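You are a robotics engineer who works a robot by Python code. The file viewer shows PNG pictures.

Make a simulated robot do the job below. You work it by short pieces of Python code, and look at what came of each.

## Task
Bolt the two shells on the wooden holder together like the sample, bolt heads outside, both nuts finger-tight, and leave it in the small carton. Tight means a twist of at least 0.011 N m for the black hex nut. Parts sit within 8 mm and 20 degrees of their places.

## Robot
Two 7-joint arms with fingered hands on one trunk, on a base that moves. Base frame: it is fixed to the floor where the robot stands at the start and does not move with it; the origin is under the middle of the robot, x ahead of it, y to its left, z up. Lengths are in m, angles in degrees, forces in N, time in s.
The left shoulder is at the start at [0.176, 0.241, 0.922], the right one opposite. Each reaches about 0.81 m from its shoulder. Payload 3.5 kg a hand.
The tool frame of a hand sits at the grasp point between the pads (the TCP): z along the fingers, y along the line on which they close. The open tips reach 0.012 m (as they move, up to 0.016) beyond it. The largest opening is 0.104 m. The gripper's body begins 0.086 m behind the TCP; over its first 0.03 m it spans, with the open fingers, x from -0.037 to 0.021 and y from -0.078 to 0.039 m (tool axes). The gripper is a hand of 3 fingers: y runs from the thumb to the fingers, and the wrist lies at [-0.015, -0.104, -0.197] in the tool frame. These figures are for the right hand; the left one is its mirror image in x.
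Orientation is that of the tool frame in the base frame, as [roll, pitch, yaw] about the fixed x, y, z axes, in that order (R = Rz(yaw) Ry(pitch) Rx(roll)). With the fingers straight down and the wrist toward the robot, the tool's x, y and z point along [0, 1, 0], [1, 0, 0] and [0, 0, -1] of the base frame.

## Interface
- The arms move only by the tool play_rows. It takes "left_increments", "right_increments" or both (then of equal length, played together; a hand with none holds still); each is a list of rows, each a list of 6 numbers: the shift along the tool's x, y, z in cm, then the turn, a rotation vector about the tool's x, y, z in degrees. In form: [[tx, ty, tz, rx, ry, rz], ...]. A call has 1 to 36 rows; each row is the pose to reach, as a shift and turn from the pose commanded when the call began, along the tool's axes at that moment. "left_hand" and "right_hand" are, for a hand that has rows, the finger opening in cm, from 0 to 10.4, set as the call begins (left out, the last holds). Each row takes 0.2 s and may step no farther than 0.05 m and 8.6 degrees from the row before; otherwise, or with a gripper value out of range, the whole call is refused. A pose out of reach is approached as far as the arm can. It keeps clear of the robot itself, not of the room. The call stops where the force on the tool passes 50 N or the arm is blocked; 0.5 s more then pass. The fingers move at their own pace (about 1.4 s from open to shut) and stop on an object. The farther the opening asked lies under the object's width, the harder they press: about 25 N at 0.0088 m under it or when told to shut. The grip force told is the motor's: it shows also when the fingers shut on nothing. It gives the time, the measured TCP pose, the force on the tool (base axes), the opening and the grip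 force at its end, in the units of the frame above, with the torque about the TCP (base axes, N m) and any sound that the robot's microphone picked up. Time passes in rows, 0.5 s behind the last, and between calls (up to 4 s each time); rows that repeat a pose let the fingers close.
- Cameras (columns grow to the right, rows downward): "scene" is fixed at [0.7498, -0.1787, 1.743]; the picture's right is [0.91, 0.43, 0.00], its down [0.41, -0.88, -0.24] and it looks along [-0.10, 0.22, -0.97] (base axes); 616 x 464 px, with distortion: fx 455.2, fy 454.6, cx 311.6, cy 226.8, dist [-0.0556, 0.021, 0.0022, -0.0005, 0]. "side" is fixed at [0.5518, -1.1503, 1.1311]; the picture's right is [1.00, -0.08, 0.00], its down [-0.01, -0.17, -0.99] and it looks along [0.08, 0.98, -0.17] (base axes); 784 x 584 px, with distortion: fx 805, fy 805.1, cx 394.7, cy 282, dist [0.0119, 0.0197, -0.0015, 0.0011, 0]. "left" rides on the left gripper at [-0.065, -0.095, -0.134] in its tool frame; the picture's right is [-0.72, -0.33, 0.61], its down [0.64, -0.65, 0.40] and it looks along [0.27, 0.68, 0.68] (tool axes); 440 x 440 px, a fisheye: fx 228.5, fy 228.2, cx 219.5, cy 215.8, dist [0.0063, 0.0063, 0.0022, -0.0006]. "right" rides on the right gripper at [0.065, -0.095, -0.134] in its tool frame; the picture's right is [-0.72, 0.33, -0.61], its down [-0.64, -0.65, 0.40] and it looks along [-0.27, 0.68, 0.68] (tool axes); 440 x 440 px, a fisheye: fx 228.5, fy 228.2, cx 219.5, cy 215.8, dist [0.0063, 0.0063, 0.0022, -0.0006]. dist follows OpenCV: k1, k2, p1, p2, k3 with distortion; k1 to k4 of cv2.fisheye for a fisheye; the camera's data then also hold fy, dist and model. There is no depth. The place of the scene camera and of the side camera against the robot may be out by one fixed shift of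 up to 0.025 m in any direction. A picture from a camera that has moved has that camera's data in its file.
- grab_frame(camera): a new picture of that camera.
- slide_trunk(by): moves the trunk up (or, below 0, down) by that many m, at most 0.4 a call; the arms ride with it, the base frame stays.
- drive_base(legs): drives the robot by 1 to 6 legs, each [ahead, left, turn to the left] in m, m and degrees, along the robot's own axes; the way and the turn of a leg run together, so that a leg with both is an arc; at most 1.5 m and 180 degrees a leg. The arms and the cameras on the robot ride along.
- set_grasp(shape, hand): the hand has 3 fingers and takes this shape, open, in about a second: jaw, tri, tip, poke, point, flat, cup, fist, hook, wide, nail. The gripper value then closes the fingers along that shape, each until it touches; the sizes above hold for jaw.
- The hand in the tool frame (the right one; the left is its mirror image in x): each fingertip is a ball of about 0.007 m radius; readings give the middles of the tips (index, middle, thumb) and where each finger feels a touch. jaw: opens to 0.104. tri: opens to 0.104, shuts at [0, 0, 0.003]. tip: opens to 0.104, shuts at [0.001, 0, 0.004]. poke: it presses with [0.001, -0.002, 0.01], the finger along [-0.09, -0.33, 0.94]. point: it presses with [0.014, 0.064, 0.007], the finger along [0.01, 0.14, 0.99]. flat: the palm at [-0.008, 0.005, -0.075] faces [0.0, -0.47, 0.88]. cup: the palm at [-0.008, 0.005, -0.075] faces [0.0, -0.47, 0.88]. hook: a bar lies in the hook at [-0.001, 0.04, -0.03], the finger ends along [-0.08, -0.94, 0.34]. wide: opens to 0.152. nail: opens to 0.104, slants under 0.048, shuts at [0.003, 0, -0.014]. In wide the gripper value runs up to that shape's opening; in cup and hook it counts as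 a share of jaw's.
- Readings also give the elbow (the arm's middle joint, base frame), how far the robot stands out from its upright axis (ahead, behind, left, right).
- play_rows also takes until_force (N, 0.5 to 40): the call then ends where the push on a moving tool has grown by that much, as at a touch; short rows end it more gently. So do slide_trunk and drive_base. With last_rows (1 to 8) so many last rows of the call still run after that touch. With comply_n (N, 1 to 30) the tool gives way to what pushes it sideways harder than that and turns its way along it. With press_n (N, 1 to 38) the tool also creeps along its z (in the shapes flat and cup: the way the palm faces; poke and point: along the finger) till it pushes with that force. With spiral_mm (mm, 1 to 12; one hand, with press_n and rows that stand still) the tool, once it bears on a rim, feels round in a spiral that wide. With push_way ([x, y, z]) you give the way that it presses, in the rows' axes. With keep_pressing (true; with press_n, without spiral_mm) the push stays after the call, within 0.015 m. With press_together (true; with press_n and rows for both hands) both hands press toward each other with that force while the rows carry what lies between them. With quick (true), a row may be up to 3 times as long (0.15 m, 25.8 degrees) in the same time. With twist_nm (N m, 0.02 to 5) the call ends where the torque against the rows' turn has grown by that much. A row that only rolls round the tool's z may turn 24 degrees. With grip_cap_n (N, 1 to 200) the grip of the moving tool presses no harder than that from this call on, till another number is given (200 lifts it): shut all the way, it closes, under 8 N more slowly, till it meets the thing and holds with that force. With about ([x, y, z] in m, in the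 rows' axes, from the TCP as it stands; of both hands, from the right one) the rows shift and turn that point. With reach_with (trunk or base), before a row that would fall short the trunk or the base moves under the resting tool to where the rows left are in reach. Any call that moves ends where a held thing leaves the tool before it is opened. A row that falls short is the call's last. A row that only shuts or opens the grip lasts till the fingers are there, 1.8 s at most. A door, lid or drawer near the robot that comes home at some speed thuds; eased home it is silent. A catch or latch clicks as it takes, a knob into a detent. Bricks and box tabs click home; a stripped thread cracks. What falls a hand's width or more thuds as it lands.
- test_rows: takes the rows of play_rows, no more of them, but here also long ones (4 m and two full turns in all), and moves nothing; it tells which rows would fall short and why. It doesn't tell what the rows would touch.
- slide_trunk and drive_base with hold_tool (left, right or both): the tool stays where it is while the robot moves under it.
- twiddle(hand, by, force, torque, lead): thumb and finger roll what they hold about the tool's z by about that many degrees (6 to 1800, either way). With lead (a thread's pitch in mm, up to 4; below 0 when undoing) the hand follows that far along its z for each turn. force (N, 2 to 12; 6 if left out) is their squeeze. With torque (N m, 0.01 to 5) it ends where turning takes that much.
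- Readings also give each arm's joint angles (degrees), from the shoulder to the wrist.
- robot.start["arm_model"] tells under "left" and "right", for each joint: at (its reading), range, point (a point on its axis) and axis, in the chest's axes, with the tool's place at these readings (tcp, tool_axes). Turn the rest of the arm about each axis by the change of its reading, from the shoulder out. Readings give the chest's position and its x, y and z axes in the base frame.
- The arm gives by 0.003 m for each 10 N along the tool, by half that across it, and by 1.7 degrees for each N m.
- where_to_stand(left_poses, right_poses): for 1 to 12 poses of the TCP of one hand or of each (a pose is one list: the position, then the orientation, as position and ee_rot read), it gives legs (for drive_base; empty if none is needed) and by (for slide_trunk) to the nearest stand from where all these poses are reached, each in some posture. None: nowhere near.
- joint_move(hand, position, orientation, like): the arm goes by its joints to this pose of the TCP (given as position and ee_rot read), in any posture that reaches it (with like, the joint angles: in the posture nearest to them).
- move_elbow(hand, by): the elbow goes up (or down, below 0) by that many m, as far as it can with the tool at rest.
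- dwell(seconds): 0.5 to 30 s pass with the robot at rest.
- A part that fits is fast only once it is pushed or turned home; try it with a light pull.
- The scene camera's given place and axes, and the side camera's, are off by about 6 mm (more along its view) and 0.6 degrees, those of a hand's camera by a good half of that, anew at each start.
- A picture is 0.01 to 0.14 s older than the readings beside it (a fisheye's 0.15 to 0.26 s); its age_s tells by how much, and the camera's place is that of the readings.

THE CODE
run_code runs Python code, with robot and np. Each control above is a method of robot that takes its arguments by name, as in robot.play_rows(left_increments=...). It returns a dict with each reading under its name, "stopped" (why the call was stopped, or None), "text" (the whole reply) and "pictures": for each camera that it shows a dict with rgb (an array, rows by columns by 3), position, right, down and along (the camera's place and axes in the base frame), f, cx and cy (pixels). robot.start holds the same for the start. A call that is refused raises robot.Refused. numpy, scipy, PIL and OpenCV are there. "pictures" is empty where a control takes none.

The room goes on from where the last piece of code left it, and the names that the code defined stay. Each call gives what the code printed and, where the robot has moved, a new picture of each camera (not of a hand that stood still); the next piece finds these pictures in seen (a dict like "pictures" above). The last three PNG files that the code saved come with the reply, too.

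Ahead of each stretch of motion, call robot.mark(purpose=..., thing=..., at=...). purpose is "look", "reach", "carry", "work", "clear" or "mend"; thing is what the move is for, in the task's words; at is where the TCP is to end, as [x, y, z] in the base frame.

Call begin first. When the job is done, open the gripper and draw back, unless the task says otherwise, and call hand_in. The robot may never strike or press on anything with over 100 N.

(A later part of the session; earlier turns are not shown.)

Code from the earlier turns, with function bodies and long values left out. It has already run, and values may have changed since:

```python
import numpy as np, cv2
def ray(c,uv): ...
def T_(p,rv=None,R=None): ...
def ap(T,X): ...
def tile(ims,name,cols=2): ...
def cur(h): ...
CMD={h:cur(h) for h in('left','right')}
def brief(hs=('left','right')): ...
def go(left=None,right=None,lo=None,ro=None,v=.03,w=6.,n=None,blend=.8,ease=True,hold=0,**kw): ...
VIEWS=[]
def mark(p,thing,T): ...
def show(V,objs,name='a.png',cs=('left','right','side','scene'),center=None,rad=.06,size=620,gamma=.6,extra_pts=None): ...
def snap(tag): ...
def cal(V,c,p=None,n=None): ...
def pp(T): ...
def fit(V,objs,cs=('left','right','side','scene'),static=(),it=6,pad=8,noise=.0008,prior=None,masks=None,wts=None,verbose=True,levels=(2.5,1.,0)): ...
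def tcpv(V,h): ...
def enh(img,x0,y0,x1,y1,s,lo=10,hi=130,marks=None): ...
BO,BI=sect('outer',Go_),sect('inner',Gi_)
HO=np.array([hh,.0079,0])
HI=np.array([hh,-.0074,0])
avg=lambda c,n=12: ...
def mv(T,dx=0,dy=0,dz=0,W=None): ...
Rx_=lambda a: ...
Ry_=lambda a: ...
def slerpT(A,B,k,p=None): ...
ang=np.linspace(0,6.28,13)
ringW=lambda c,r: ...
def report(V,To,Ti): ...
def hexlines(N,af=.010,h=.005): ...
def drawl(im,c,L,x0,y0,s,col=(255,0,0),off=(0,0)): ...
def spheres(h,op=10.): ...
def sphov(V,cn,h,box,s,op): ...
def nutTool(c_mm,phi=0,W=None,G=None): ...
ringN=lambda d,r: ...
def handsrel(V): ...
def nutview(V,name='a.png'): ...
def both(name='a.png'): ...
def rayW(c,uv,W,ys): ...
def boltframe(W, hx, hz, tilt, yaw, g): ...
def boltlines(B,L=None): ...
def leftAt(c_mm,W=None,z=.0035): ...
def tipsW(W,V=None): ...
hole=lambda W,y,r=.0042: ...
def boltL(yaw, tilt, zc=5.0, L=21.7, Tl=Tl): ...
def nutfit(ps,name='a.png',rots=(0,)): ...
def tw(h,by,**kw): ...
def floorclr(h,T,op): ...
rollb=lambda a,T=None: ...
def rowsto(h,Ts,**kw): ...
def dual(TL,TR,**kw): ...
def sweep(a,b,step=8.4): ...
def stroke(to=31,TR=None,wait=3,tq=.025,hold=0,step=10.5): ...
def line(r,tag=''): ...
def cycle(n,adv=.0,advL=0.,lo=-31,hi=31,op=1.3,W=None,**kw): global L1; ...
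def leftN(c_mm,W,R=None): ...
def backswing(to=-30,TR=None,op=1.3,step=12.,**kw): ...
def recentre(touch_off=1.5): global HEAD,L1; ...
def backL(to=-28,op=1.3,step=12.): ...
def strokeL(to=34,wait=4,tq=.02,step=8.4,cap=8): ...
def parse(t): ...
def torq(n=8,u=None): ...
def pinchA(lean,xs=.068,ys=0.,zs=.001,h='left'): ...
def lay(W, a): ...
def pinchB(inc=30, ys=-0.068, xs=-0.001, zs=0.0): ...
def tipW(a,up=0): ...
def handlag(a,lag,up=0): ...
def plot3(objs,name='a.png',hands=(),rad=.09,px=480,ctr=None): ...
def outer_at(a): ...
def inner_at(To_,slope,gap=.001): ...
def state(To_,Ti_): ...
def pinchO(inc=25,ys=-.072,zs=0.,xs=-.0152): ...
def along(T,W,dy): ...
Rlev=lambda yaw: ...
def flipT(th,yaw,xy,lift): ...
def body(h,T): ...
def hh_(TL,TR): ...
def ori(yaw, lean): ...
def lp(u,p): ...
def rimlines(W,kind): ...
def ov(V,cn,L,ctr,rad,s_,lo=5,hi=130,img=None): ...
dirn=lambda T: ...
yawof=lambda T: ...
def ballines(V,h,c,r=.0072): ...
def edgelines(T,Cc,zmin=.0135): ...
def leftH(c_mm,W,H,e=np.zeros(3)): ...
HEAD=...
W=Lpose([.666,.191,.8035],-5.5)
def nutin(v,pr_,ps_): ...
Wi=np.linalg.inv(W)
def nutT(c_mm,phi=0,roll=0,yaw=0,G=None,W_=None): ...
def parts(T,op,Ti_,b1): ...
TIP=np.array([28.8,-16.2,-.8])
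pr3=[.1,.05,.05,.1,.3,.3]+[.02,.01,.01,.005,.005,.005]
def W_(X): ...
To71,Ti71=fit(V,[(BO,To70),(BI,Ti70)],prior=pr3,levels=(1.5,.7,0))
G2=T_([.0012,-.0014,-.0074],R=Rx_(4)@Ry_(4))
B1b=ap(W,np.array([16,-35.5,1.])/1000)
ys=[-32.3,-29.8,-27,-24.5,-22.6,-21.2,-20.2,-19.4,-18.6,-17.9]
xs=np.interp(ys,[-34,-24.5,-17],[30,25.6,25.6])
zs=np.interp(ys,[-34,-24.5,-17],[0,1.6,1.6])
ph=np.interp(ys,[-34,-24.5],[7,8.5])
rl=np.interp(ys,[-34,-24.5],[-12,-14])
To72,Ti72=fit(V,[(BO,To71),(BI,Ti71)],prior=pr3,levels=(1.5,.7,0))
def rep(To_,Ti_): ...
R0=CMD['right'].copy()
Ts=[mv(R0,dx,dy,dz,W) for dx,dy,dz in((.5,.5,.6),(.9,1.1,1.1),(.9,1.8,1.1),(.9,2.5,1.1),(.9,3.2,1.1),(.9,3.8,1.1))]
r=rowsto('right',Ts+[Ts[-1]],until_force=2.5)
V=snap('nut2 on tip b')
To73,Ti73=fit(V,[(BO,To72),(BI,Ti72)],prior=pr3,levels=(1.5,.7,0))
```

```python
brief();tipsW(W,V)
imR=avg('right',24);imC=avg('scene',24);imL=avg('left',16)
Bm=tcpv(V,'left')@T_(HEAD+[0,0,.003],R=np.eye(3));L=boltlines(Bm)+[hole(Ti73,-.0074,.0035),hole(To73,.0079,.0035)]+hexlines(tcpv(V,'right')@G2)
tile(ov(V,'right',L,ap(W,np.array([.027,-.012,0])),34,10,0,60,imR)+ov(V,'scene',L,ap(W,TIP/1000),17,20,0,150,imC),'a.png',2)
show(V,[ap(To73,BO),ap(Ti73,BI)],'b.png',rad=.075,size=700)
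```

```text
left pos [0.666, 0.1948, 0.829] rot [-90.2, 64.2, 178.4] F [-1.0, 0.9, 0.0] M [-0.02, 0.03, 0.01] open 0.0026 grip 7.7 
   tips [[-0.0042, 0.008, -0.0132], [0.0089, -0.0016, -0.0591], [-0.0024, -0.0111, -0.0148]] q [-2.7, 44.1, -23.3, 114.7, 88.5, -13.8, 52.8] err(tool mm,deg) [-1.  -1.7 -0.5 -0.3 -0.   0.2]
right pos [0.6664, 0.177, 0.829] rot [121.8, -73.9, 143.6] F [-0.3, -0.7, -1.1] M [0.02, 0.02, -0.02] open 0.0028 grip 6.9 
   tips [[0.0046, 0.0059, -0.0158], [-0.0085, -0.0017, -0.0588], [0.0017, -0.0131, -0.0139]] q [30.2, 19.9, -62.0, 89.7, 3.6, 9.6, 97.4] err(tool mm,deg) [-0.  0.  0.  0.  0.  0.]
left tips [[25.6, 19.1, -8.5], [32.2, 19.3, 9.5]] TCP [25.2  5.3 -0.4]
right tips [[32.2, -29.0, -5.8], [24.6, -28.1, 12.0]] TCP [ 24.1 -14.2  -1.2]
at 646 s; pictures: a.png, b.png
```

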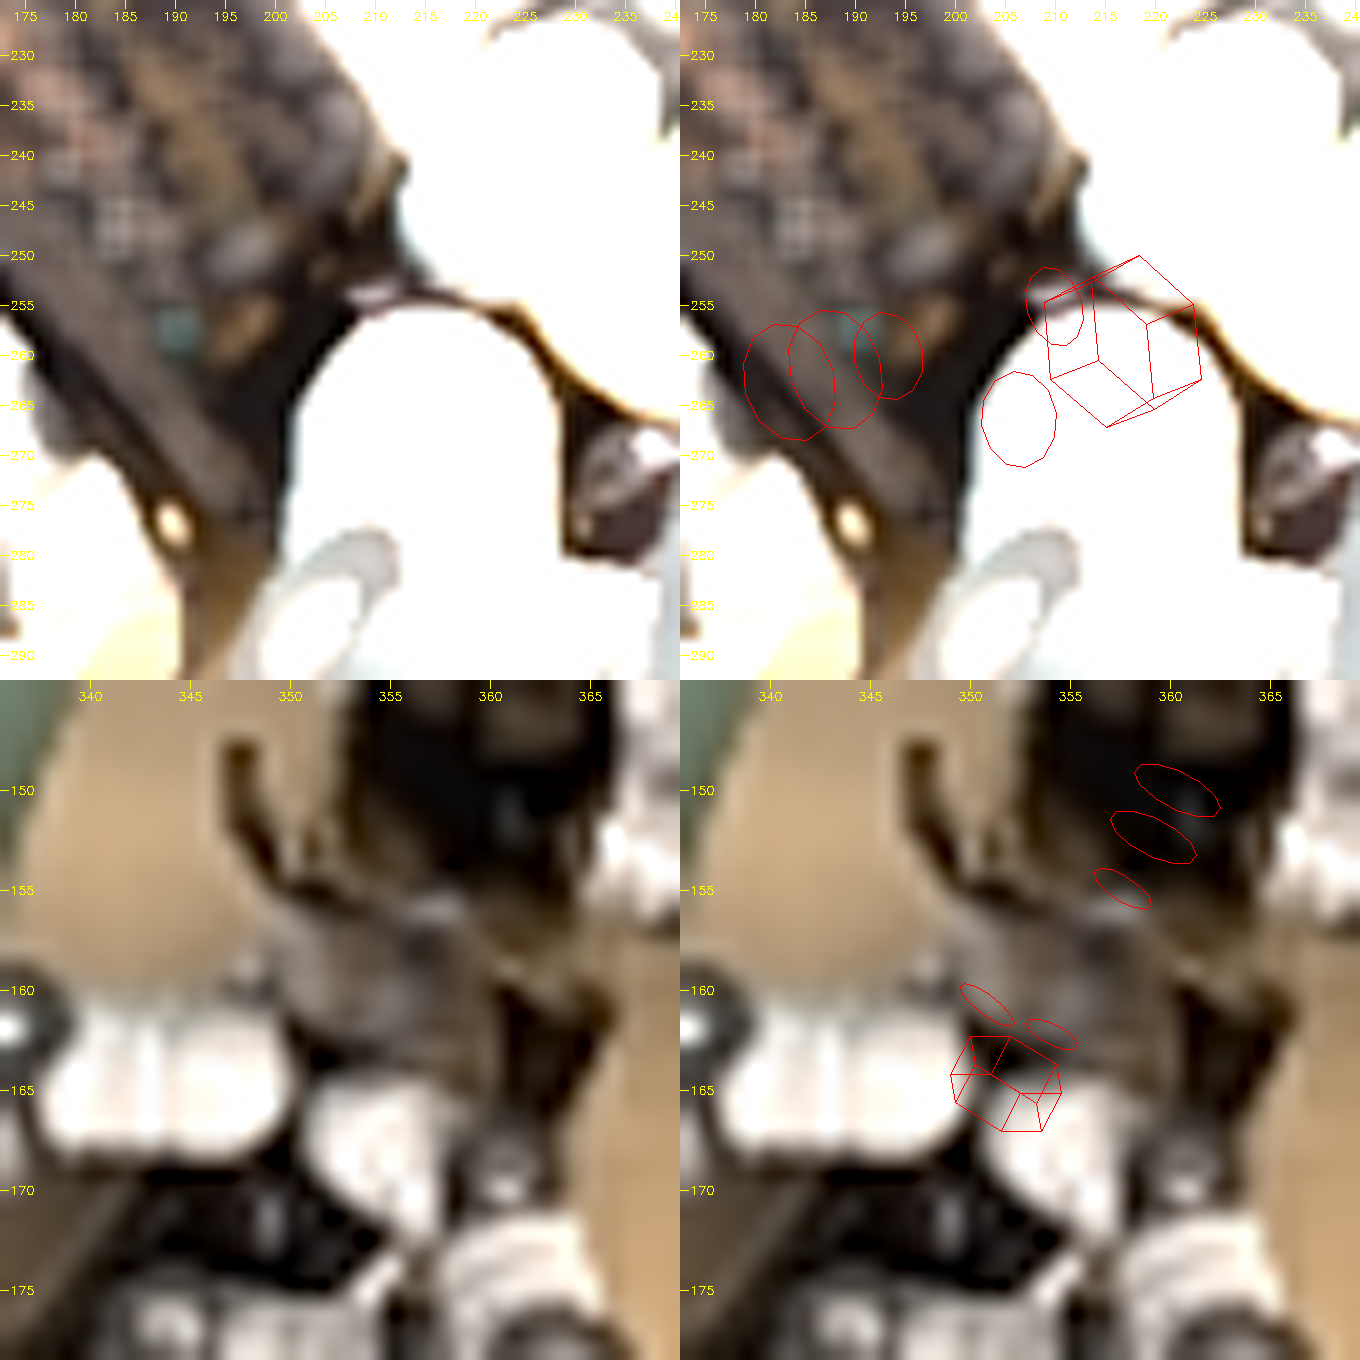

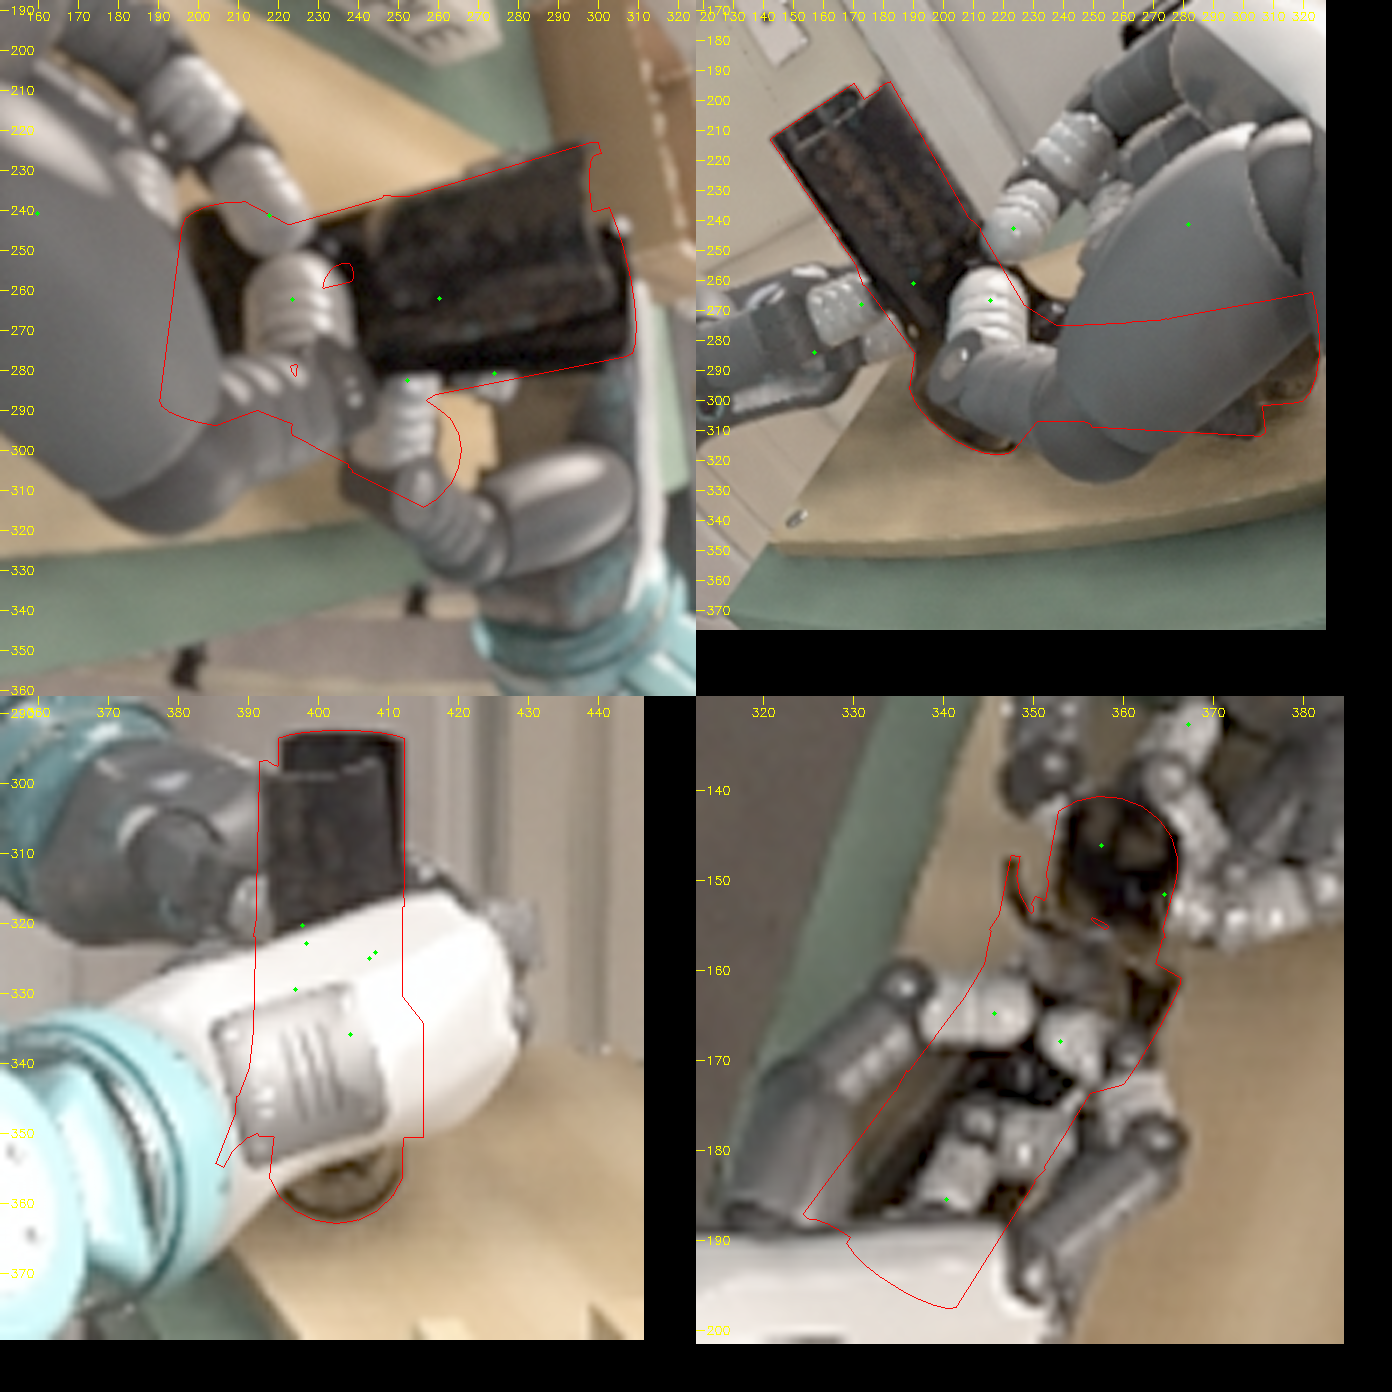

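```python
R0=CMD['right'].copy();print(W_(ap(R0,G2[:3,3])))
A4=nutT([29.5,-30.5,0.],11,-3)
print([parts(slerpT(R0,A4,u),5,Ti73,B1b) for u in(0,.3,.6,1)])
mark('mend','second hex nut',A4)
Ts=[mv(R0,.3,-1,0,W)]+[slerpT(mv(R0,.3,-1,0,W),A4,u) for u in(.2,.5,.8,1)]
r=rowsto('right',Ts);line(r);brief(['right'])
V=snap('back off')
To74,Ti74=fit(V,[(BO,To72),(BI,Ti72)],prior=pr3,levels=(1.5,.7,0));state(To74,Ti74);rep(To74,Ti74)
imR=avg('right',24);imC=avg('scene',24)
Bm=tcpv(V,'left')@T_(HEAD+[0,0,.003],R=np.eye(3));L=boltlines(Bm)+[hole(Ti74,-.0074,.0035)]+hexlines(tcpv(V,'right')@G2)
tile(ov(V,'right',L,ap(W,np.array([.027,-.018,0])),28,12,0,80,imR)+ov(V,'scene',L,ap(W,TIP/1000),17,20,0,150,imC),'a.png',2)
```

```text
[ 27.4 -21.1  -0.1]
[[2.7, 4.9, 8.9, 4.0], [5.3, 5.5, 9.3, 6.1], [7.4, 6.4, 9.6, 7.4], [10.6, 8.3, 10.4, 8.9]]
t 647.1
  + left_touch : [[-0.004, 0.0031, -0.0063], None, [-0.0052, -0.0077, -0.0081]]
  + right_touch : [[0.0001, 0.0031, -0.0067], None, [-0.0013, -0.0066, -0.0082]]
  + right joints allow a turn about the tool's z of : [200.0, -110.0]
 647.1 FL [0.2, 1.0, 0.0] FR [1.1, 0.1, -0.3] g 3.4 2.8 L [[-4, 3, -6], None, [-5, -8, -8]] R [[0, 3, -7], None, [-1, -7, -8]]
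right pos [0.6652, 0.168, 0.83] rot [163.5, -78.7, 101.4] F [1.1, 0.1, -0.3] M [0.04, -0.04, 0.02] open 0.0031 grip 2.8 
   tips [[0.003, 0.008, -0.0136], [-0.007, -0.0039, -0.0543], [0.0029, -0.012, -0.0162]] q [32.7, 24.1, -64.3, 97.4, 8.9, -3.4, 102.7] err(tool mm,deg) [-0.4 -0.1  0.6  0.1  0.2 -0.3]
back off 135 left cam-cmd [-0.6  1.8  0.5] read-cmd [-0.9  0.3  1.6] rot [-0.4  0.1  0.3]
back off 135 right cam-cmd [-1.4  1.   0.4] read-cmd [-0.   0.5 -0.5] rot [ 0.1  0.2 -0.2]
fit 184.3 moved [ 0.1 -1.3  0.1 -0.3  0.9 -0.4  0.1 -1.2  0.3 -0.1  1.4  0.4] cam offs [ 0.6 -0.1  0.9 -0.6  0.2 -1.3]
rel [-0.5 -0.3  0.5 -4.2  4.1 -1.1]
O [[0.011, 0.123, -0.992, 0.664], [-0.019, 0.992, 0.123, 0.187], [1.0, 0.017, 0.013, 0.804]]
I [[0.078, 0.197, -0.977, 0.659], [-0.049, 0.98, 0.193, 0.184], [0.996, 0.033, 0.086, 0.799]]
inner hole in outer [ 23.9 -11.2   3.3] min z -0.2 12.9
nut [ 28.7 -29.5   2.1] cmd [ 29.5 -30.5   0. ] read [ 29. -30.   0.] head [29.4 12.5  0.6] outer hole [29.2  3.   0.5] inner hole [ 24.1 -16.    4.4]
at 647 s; pictures: scene, right, side, a.png
```

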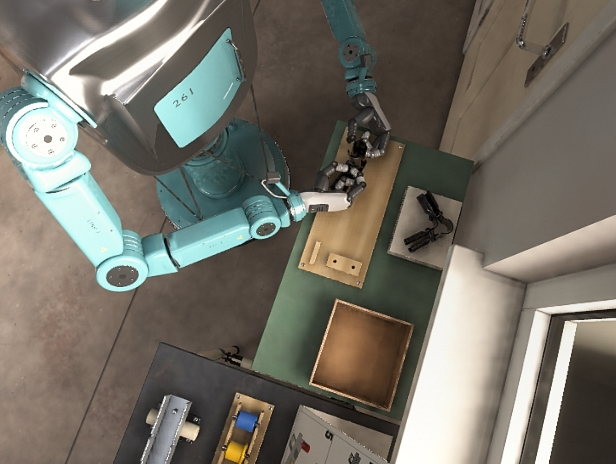

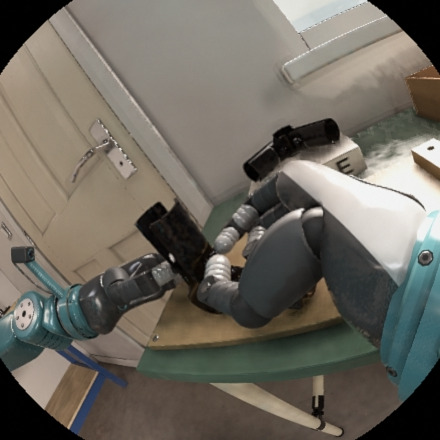

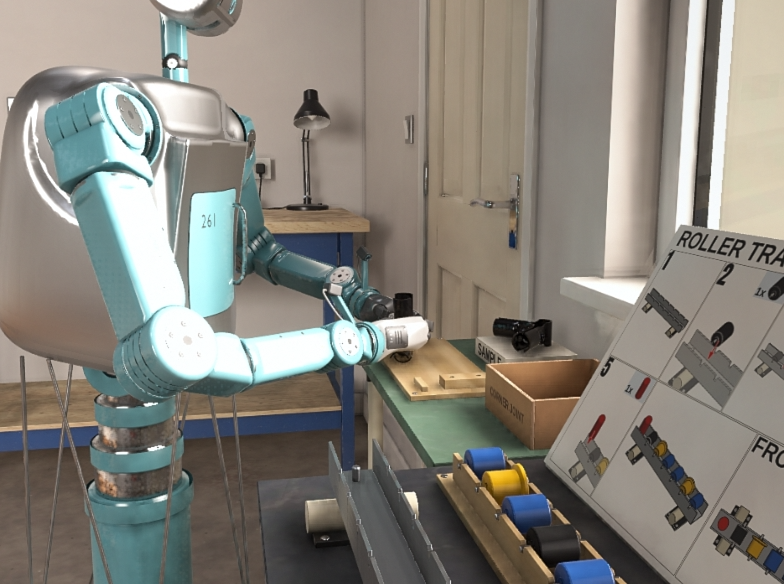

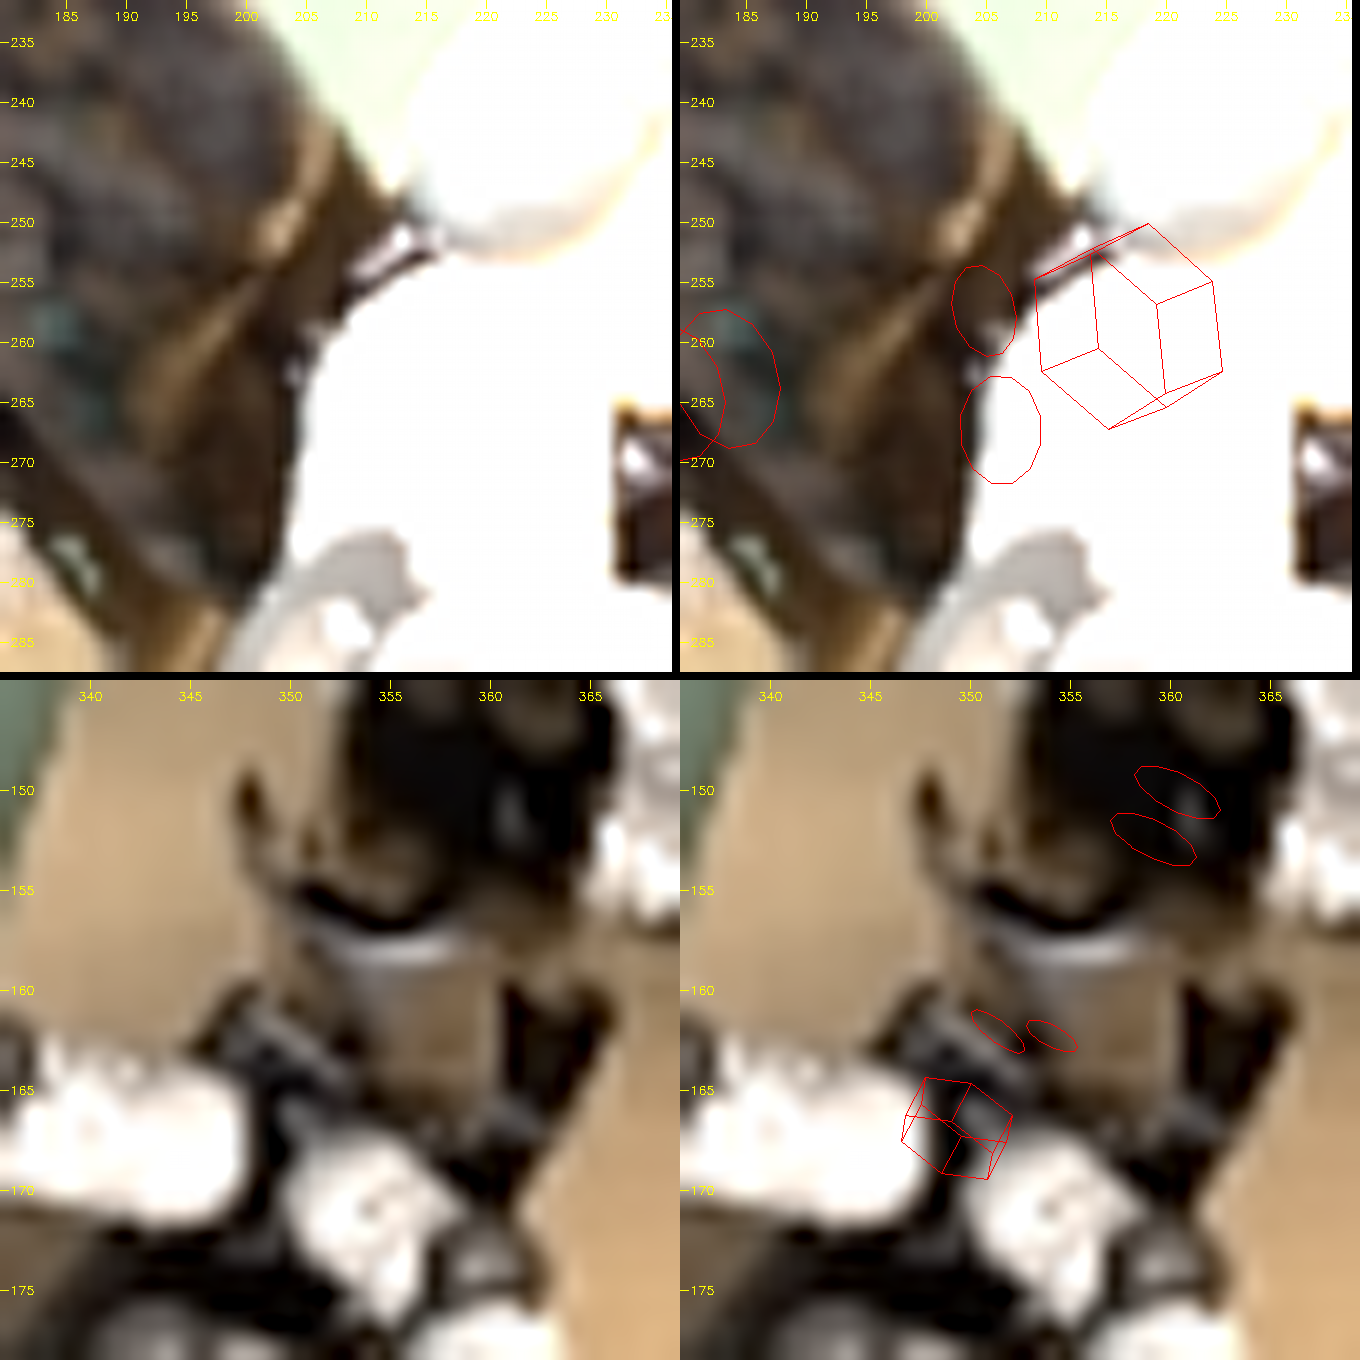

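```python
imL=avg('left',24);ims=[]
for v,im in((VIEWS[121],None),(VIEWS[124],None),(VIEWS[130],None),(VIEWS[131],None),(VIEWS[133],None),(V,imL)):
    im=cal(v,'left')['rgb'] if im is None else im
    Bm=tcpv(v,'left')@T_(HEAD+[0,0,.003],R=np.eye(3))
    ims.append(drawl(enh(im,212,228,252,268,12,0,110),cal(v,'left'),boltlines(Bm)[:2],212,228,12))
    print(v['S']['t'],v['S']['left_touch'],v['S']['left_opening'],v['S']['left_fingertips'][0],v['S']['left_fingertips'][2])
tile(ims,'a.png',3)
print(rayW(cal(V,'right'),(205.5,261.5),W,[-15,-16.3,-18,-19.5]))
print(rayW(cal(VIEWS[132],'right'),(204.4,267.8),W,[-15,-16.3,-18,-19.5]))
show(V,[ap(To74,BO),ap(Ti74,BI)],'b.png',rad=.075,size=700)
```

```text
616.2 [[-0.0029, 0.003, -0.0078], None, [-0.0036, -0.0061, -0.0087]] 0.004 [-0.0036, 0.0067, -0.0143] [-0.0016, -0.0125, -0.0154]
619.6 [[-0.0028, 0.0024, -0.0079], None, [-0.0025, -0.0073, -0.0075]] 0.0039 [-0.0036, 0.0067, -0.0143] [-0.0016, -0.0125, -0.0154]
636.5 [[-0.0042, 0.0029, -0.0073], None, [-0.0041, -0.0072, -0.0079]] 0.0038 [-0.0039, 0.0088, -0.013] [-0.0016, -0.0125, -0.0154]
640.6 [[-0.0039, 0.003, -0.0073], None, [-0.0053, -0.0073, -0.0068]] 0.0029 [-0.0039, 0.0088, -0.013] [-0.0044, -0.0117, -0.015]
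643.9 [[-0.0043, 0.0027, -0.0067], None, [-0.0039, -0.0067, -0.0071]] 0.0022 [-0.0042, 0.008, -0.0132] [-0.0024, -0.012, -0.0142]
647.1 [[-0.004, 0.0031, -0.0063], None, [-0.0052, -0.0077, -0.0081]] 0.0032 [-0.0042, 0.008, -0.0132] [-0.0031, -0.0116, -0.015]
[[26.7, -15.0, 0.4], [27.5, -16.3, 1.4], [28.6, -18.0, 2.7], [29.6, -19.5, 3.8]]
[[26.3, -15.0, -0.6], [26.8, -16.3, 0.4], [27.6, -18.0, 1.7], [28.3, -19.5, 2.8]]
at 647 s; pictures: a.png, b.png
```

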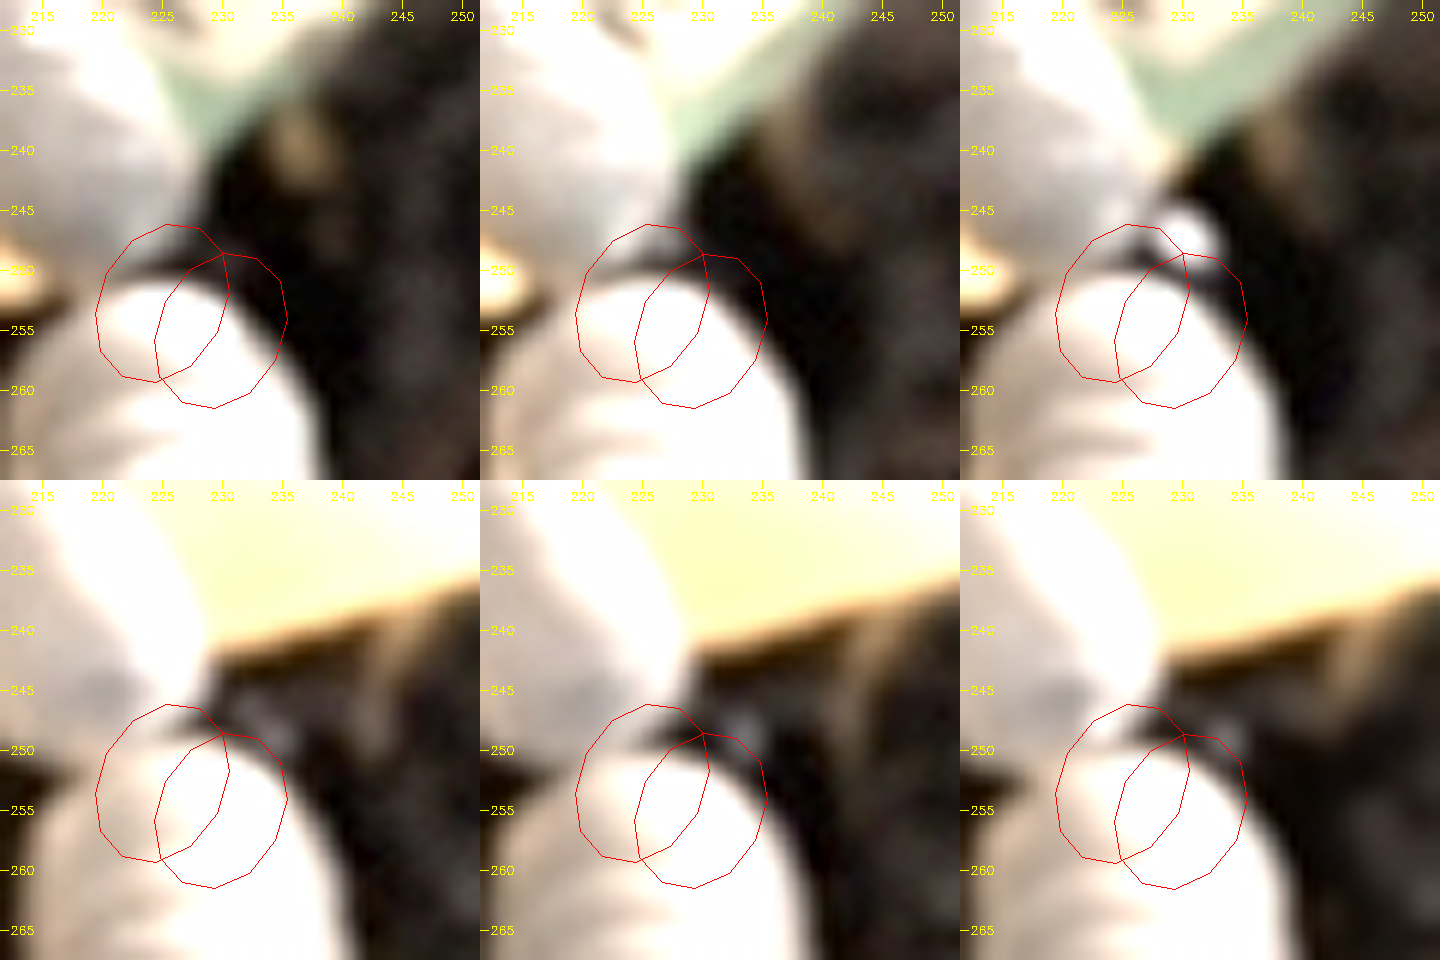

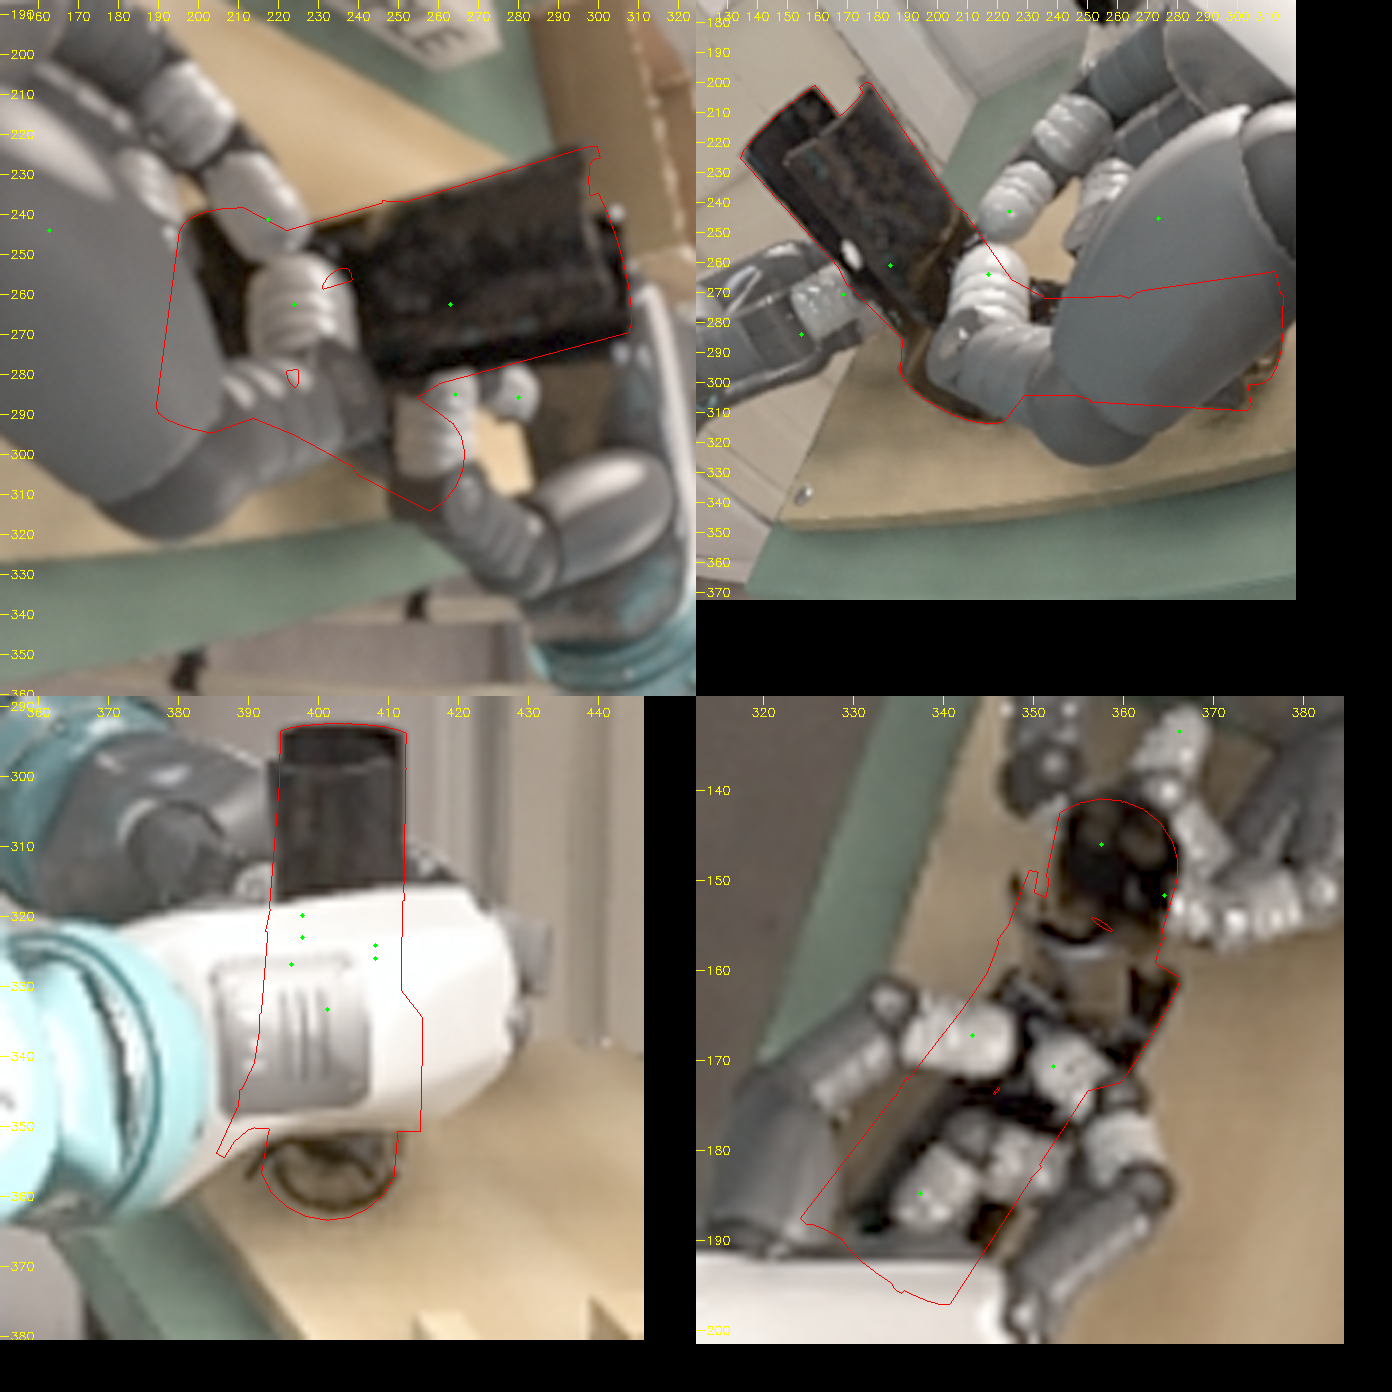

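```python
V135=V;im135=imR.copy()
cR=cal(V,'right');o,d=ray(cR,(205.5,261.5));oW=ap(Wi,o);dW=Wi[:3,:3]@d
TIPw=ap(W,oW+dW*(-.0175-oW[1])/dW[1]);print(W_(TIPw))
print([parts(nutT([27.8,-20,2.3],p_,r_),5,mv(Ti74,1.5,0,0,W),B1b) for p_,r_ in((11,-3),(9,0),(7,0),(9,5))])
A5=nutT([29.2,-25.0,1.2],9,0)
mark('mend','second hex nut',A5)
r=go(right=A5,v=.002,w=2);line(r)
V=snap('near tip')
To75,Ti75=fit(V,[(BO,To74),(BI,Ti74)],prior=[1]*12,levels=(1.,0));rep(To75,Ti75)
imR=avg('right',24);imC=avg('scene',24)
L=[ap(T_(TIPw,R=W[:3,:3]),np.c_[.003*np.cos(ang),0*ang,.003*np.sin(ang)])]+hexlines(tcpv(V,'right')@G2)
print('tip in tool',(ap(np.linalg.inv(tcpv(V,'right')),TIPw)*1000).round(1))
tile(ov(V,'right',L,ap(W,np.array([.027,-.018,0])),28,12,0,80,imR)+ov(V,'scene',L,ap(W,TIP/1000),17,20,0,150,imC),'a.png',2)
```

```text
[ 28.3 -17.5   2.3]
[[0.3, 2.3, 6.5, 2.1], [0.5, 2.3, 5.2, 1.1], [0.6, 2.4, 4.3, 0.4], [0.7, 2.1, 4.8, 0.8]]
t 648.4
  + left_touch : [[-0.0049, 0.0033, -0.007], None, [-0.0052, -0.0075, -0.0071]]
  + right_touch : [[-0.0006, 0.0032, -0.0069], None, [-0.0014, -0.0067, -0.0082]]
  + right joints allow a turn about the tool's z of : [190.0, -100.0]
right pos [0.6633, 0.1733, 0.8302] rot [177.1, -81.0, 87.4] F [0.0, 0.4, 0.1] M [-0.03, 0.02, 0.03] open 0.0031 grip 3.2 
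   tips [[0.003, 0.008, -0.0136], [-0.007, -0.0039, -0.0543], [0.0029, -0.012, -0.0162]] q [31.9, 23.0, -64.0, 97.2, 10.1, -4.0, 103.6] err(tool mm,deg) [-0.2 -1.2  0.  -0.   0.  -0.5]
 648.4 FL [-0.7, 0.6, 0.1] FR [0.0, 0.4, 0.1] g 3.4 3.2 L [[-5, 3, -7], None, [-5, -8, -7]] R [[-1, 3, -7], None, [-1, -7, -8]]
near tip 136 left cam-cmd [-0.7  1.9  0.5] read-cmd [-0.9  0.4  1.6] rot [-0.4  0.1  0.3]
near tip 136 right cam-cmd [-0.8  1.8  0.5] read-cmd [-1.2  0.1 -0.2] rot [ 0.1 -0.1 -0.4]
fit 183.9 moved [ 0.   0.2  0.1  0.1 -0.2  0.2 -0.  -0.1 -0.1  0.1  0.1  0. ] cam offs [ 0.4 -0.2  0.6 -0.3 -0.8 -1.8]
nut [ 27.9 -24.1   2.4] cmd [ 29.2 -25.    1.2] read [ 29.  -25.    2.4] head [29.1 12.5  0.9] outer hole [29.2  3.2  0.7] inner hole [ 24.1 -16.    4.3]
tip in tool [ 2.6 -1.3 -0.9]
at 648 s; pictures: scene, right, side, a.png
```

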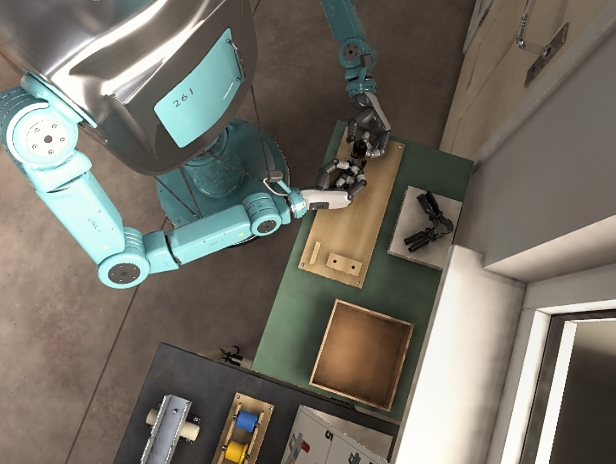

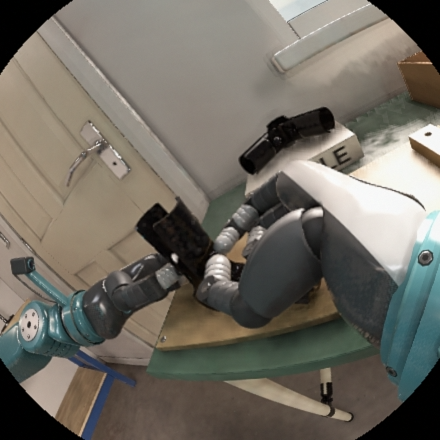

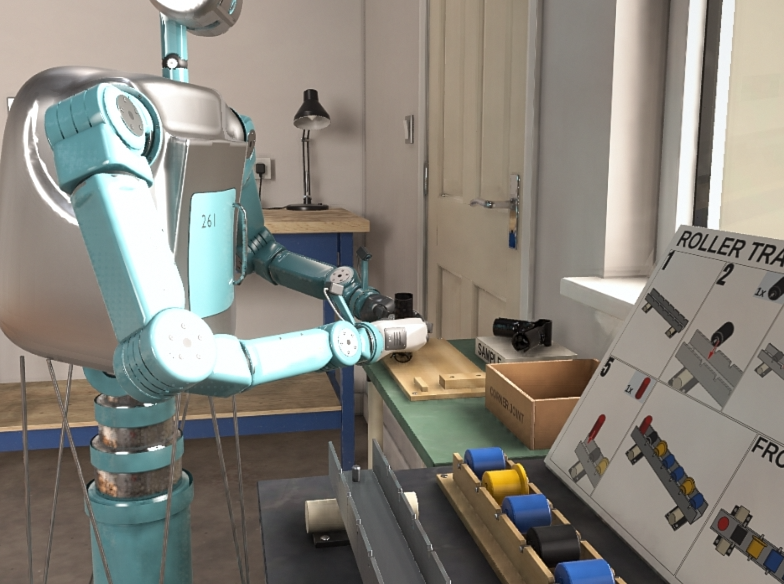

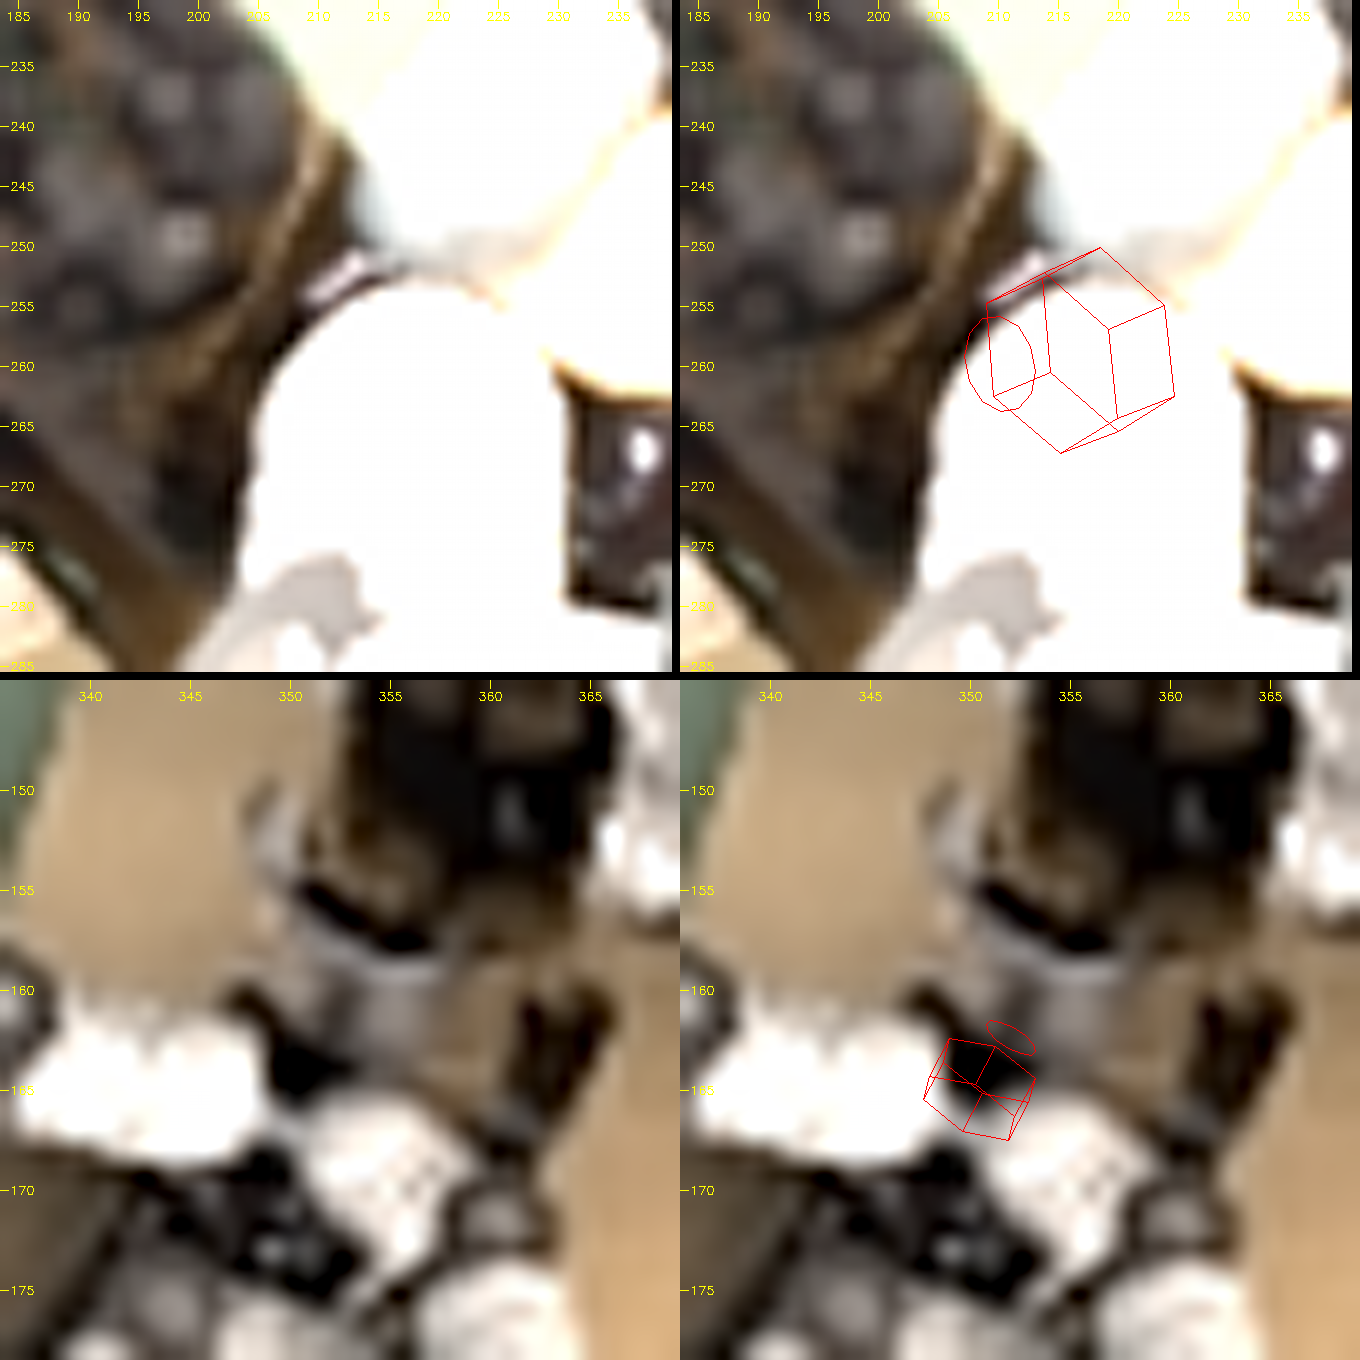

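```python
R0=CMD['right'].copy();c0=cur('right').copy()
Ts=[mv(R0,0,dy,0.2,W) for dy in(.8,1.7,2.6,3.4,4.1,4.8,5.4)]
mark('carry','second hex nut',Ts[-1])
r=rowsto('right',Ts+[Ts[-1]],until_force=2);line(r);brief()
V=snap('on tip c')
To76,Ti76=fit(V,[(BO,To75),(BI,Ti75)],prior=[.2,.1,.1,.3,.3,.3]+[.05,.03,.03,.03,.03,.03],levels=(1.,0));rep(To76,Ti76)
imR=avg('right',24);imC=avg('scene',24)
L=[ap(T_(TIPw,R=W[:3,:3]),np.c_[.003*np.cos(ang),0*ang,.003*np.sin(ang)])]+hexlines(tcpv(V,'right')@G2)
print('tip in tool',(ap(np.linalg.inv(tcpv(V,'right')),TIPw)*1000).round(1))
tile(ov(V,'right',L,ap(W,np.array([.027,-.018,0])),28,12,0,80,imR)+ov(V,'scene',L,ap(W,TIP/1000),17,20,0,150,imC),'a.png',2)
```

```text
t 650.6
  + left_touch : [[-0.0047, 0.0025, -0.0068], None, [-0.004, -0.0073, -0.0079]]
  + right_touch : [[0.0012, 0.0032, -0.0083], None, [0.0007, -0.0064, -0.0081]]
  + right joints allow a turn about the tool's z of : [190.0, -100.0]
  + stopped in row 8 (right hand) : the force on the tool changed by as much as was asked; the commanded pose now lies on the row's line, as far along as the tool got
STOPPED: stopped in row 8 (right hand): the force on the tool changed by as much as was asked; the commanded pose now lies on the row's line, as far along as the tool got
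 650.6 FL [0.6, 0.4, 1.1] FR [-1.4, -1.8, -0.7] g 4.2 4.4 L [[-5, 2, -7], None, [-4, -7, -8]] R [[1, 3, -8], None, [1, -6, -8]]
left pos [0.6659, 0.1955, 0.8294] rot [-90.4, 64.2, 178.3] F [0.6, 0.4, 1.1] M [-0.01, 0.03, -0.01] open 0.0033 grip 4.2 
   tips [[-0.0044, 0.0069, -0.0131], [0.0091, -0.0028, -0.0544], [-0.0017, -0.0124, -0.0146]] q [-2.7, 44.1, -23.2, 114.7, 88.6, -13.8, 52.7] err(tool mm,deg) [-1.3 -2.  -1.2 -0.4  0.   0.2]
right pos [0.6645, 0.178, 0.8311] rot [177.1, -81.0, 87.4] F [-1.4, -1.8, -0.7] M [-0.01, -0.02, -0.01] open 0.0031 grip 4.4 
   tips [[0.0039, 0.0063, -0.0127], [-0.0089, -0.0045, -0.0549], [0.0015, -0.0132, -0.0149]] q [31.8, 22.3, -63.9, 96.9, 10.0, -4.4, 103.4] err(tool mm,deg) [ 0.  0. -0.  0. -0. -0.]
on tip c 137 left cam-cmd [-0.6  2.4  0.5] read-cmd [-1.1  1.2  2.1] rot [-0.4  0.1  0.2]
on tip c 137 right cam-cmd [-1.3  0.6 -0.9] read-cmd [0. 0. 0.] rot [ 0.2 -0.2 -0.2]
fit 220.1 moved [-0.3  2.1  0.3  0.1 -0.1  0.   0.4  3.7  4.1  1.9  3.1  5.2] cam offs [ 0.2  0.1  0.5  0.4 -0.4 -0.8]
nut [ 28.3 -20.1   2.5] cmd [ 29.9 -20.2   1.7] read [ 29.9 -20.2   1.7] head [28.9 13.2  1. ] outer hole [29.   5.4  1.1] inner hole [ 23.3 -11.5   8.4]
tip in tool [ 1.6 -1.1 -4.8]
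at 651 s; pictures: scene, right, side, a.png
```

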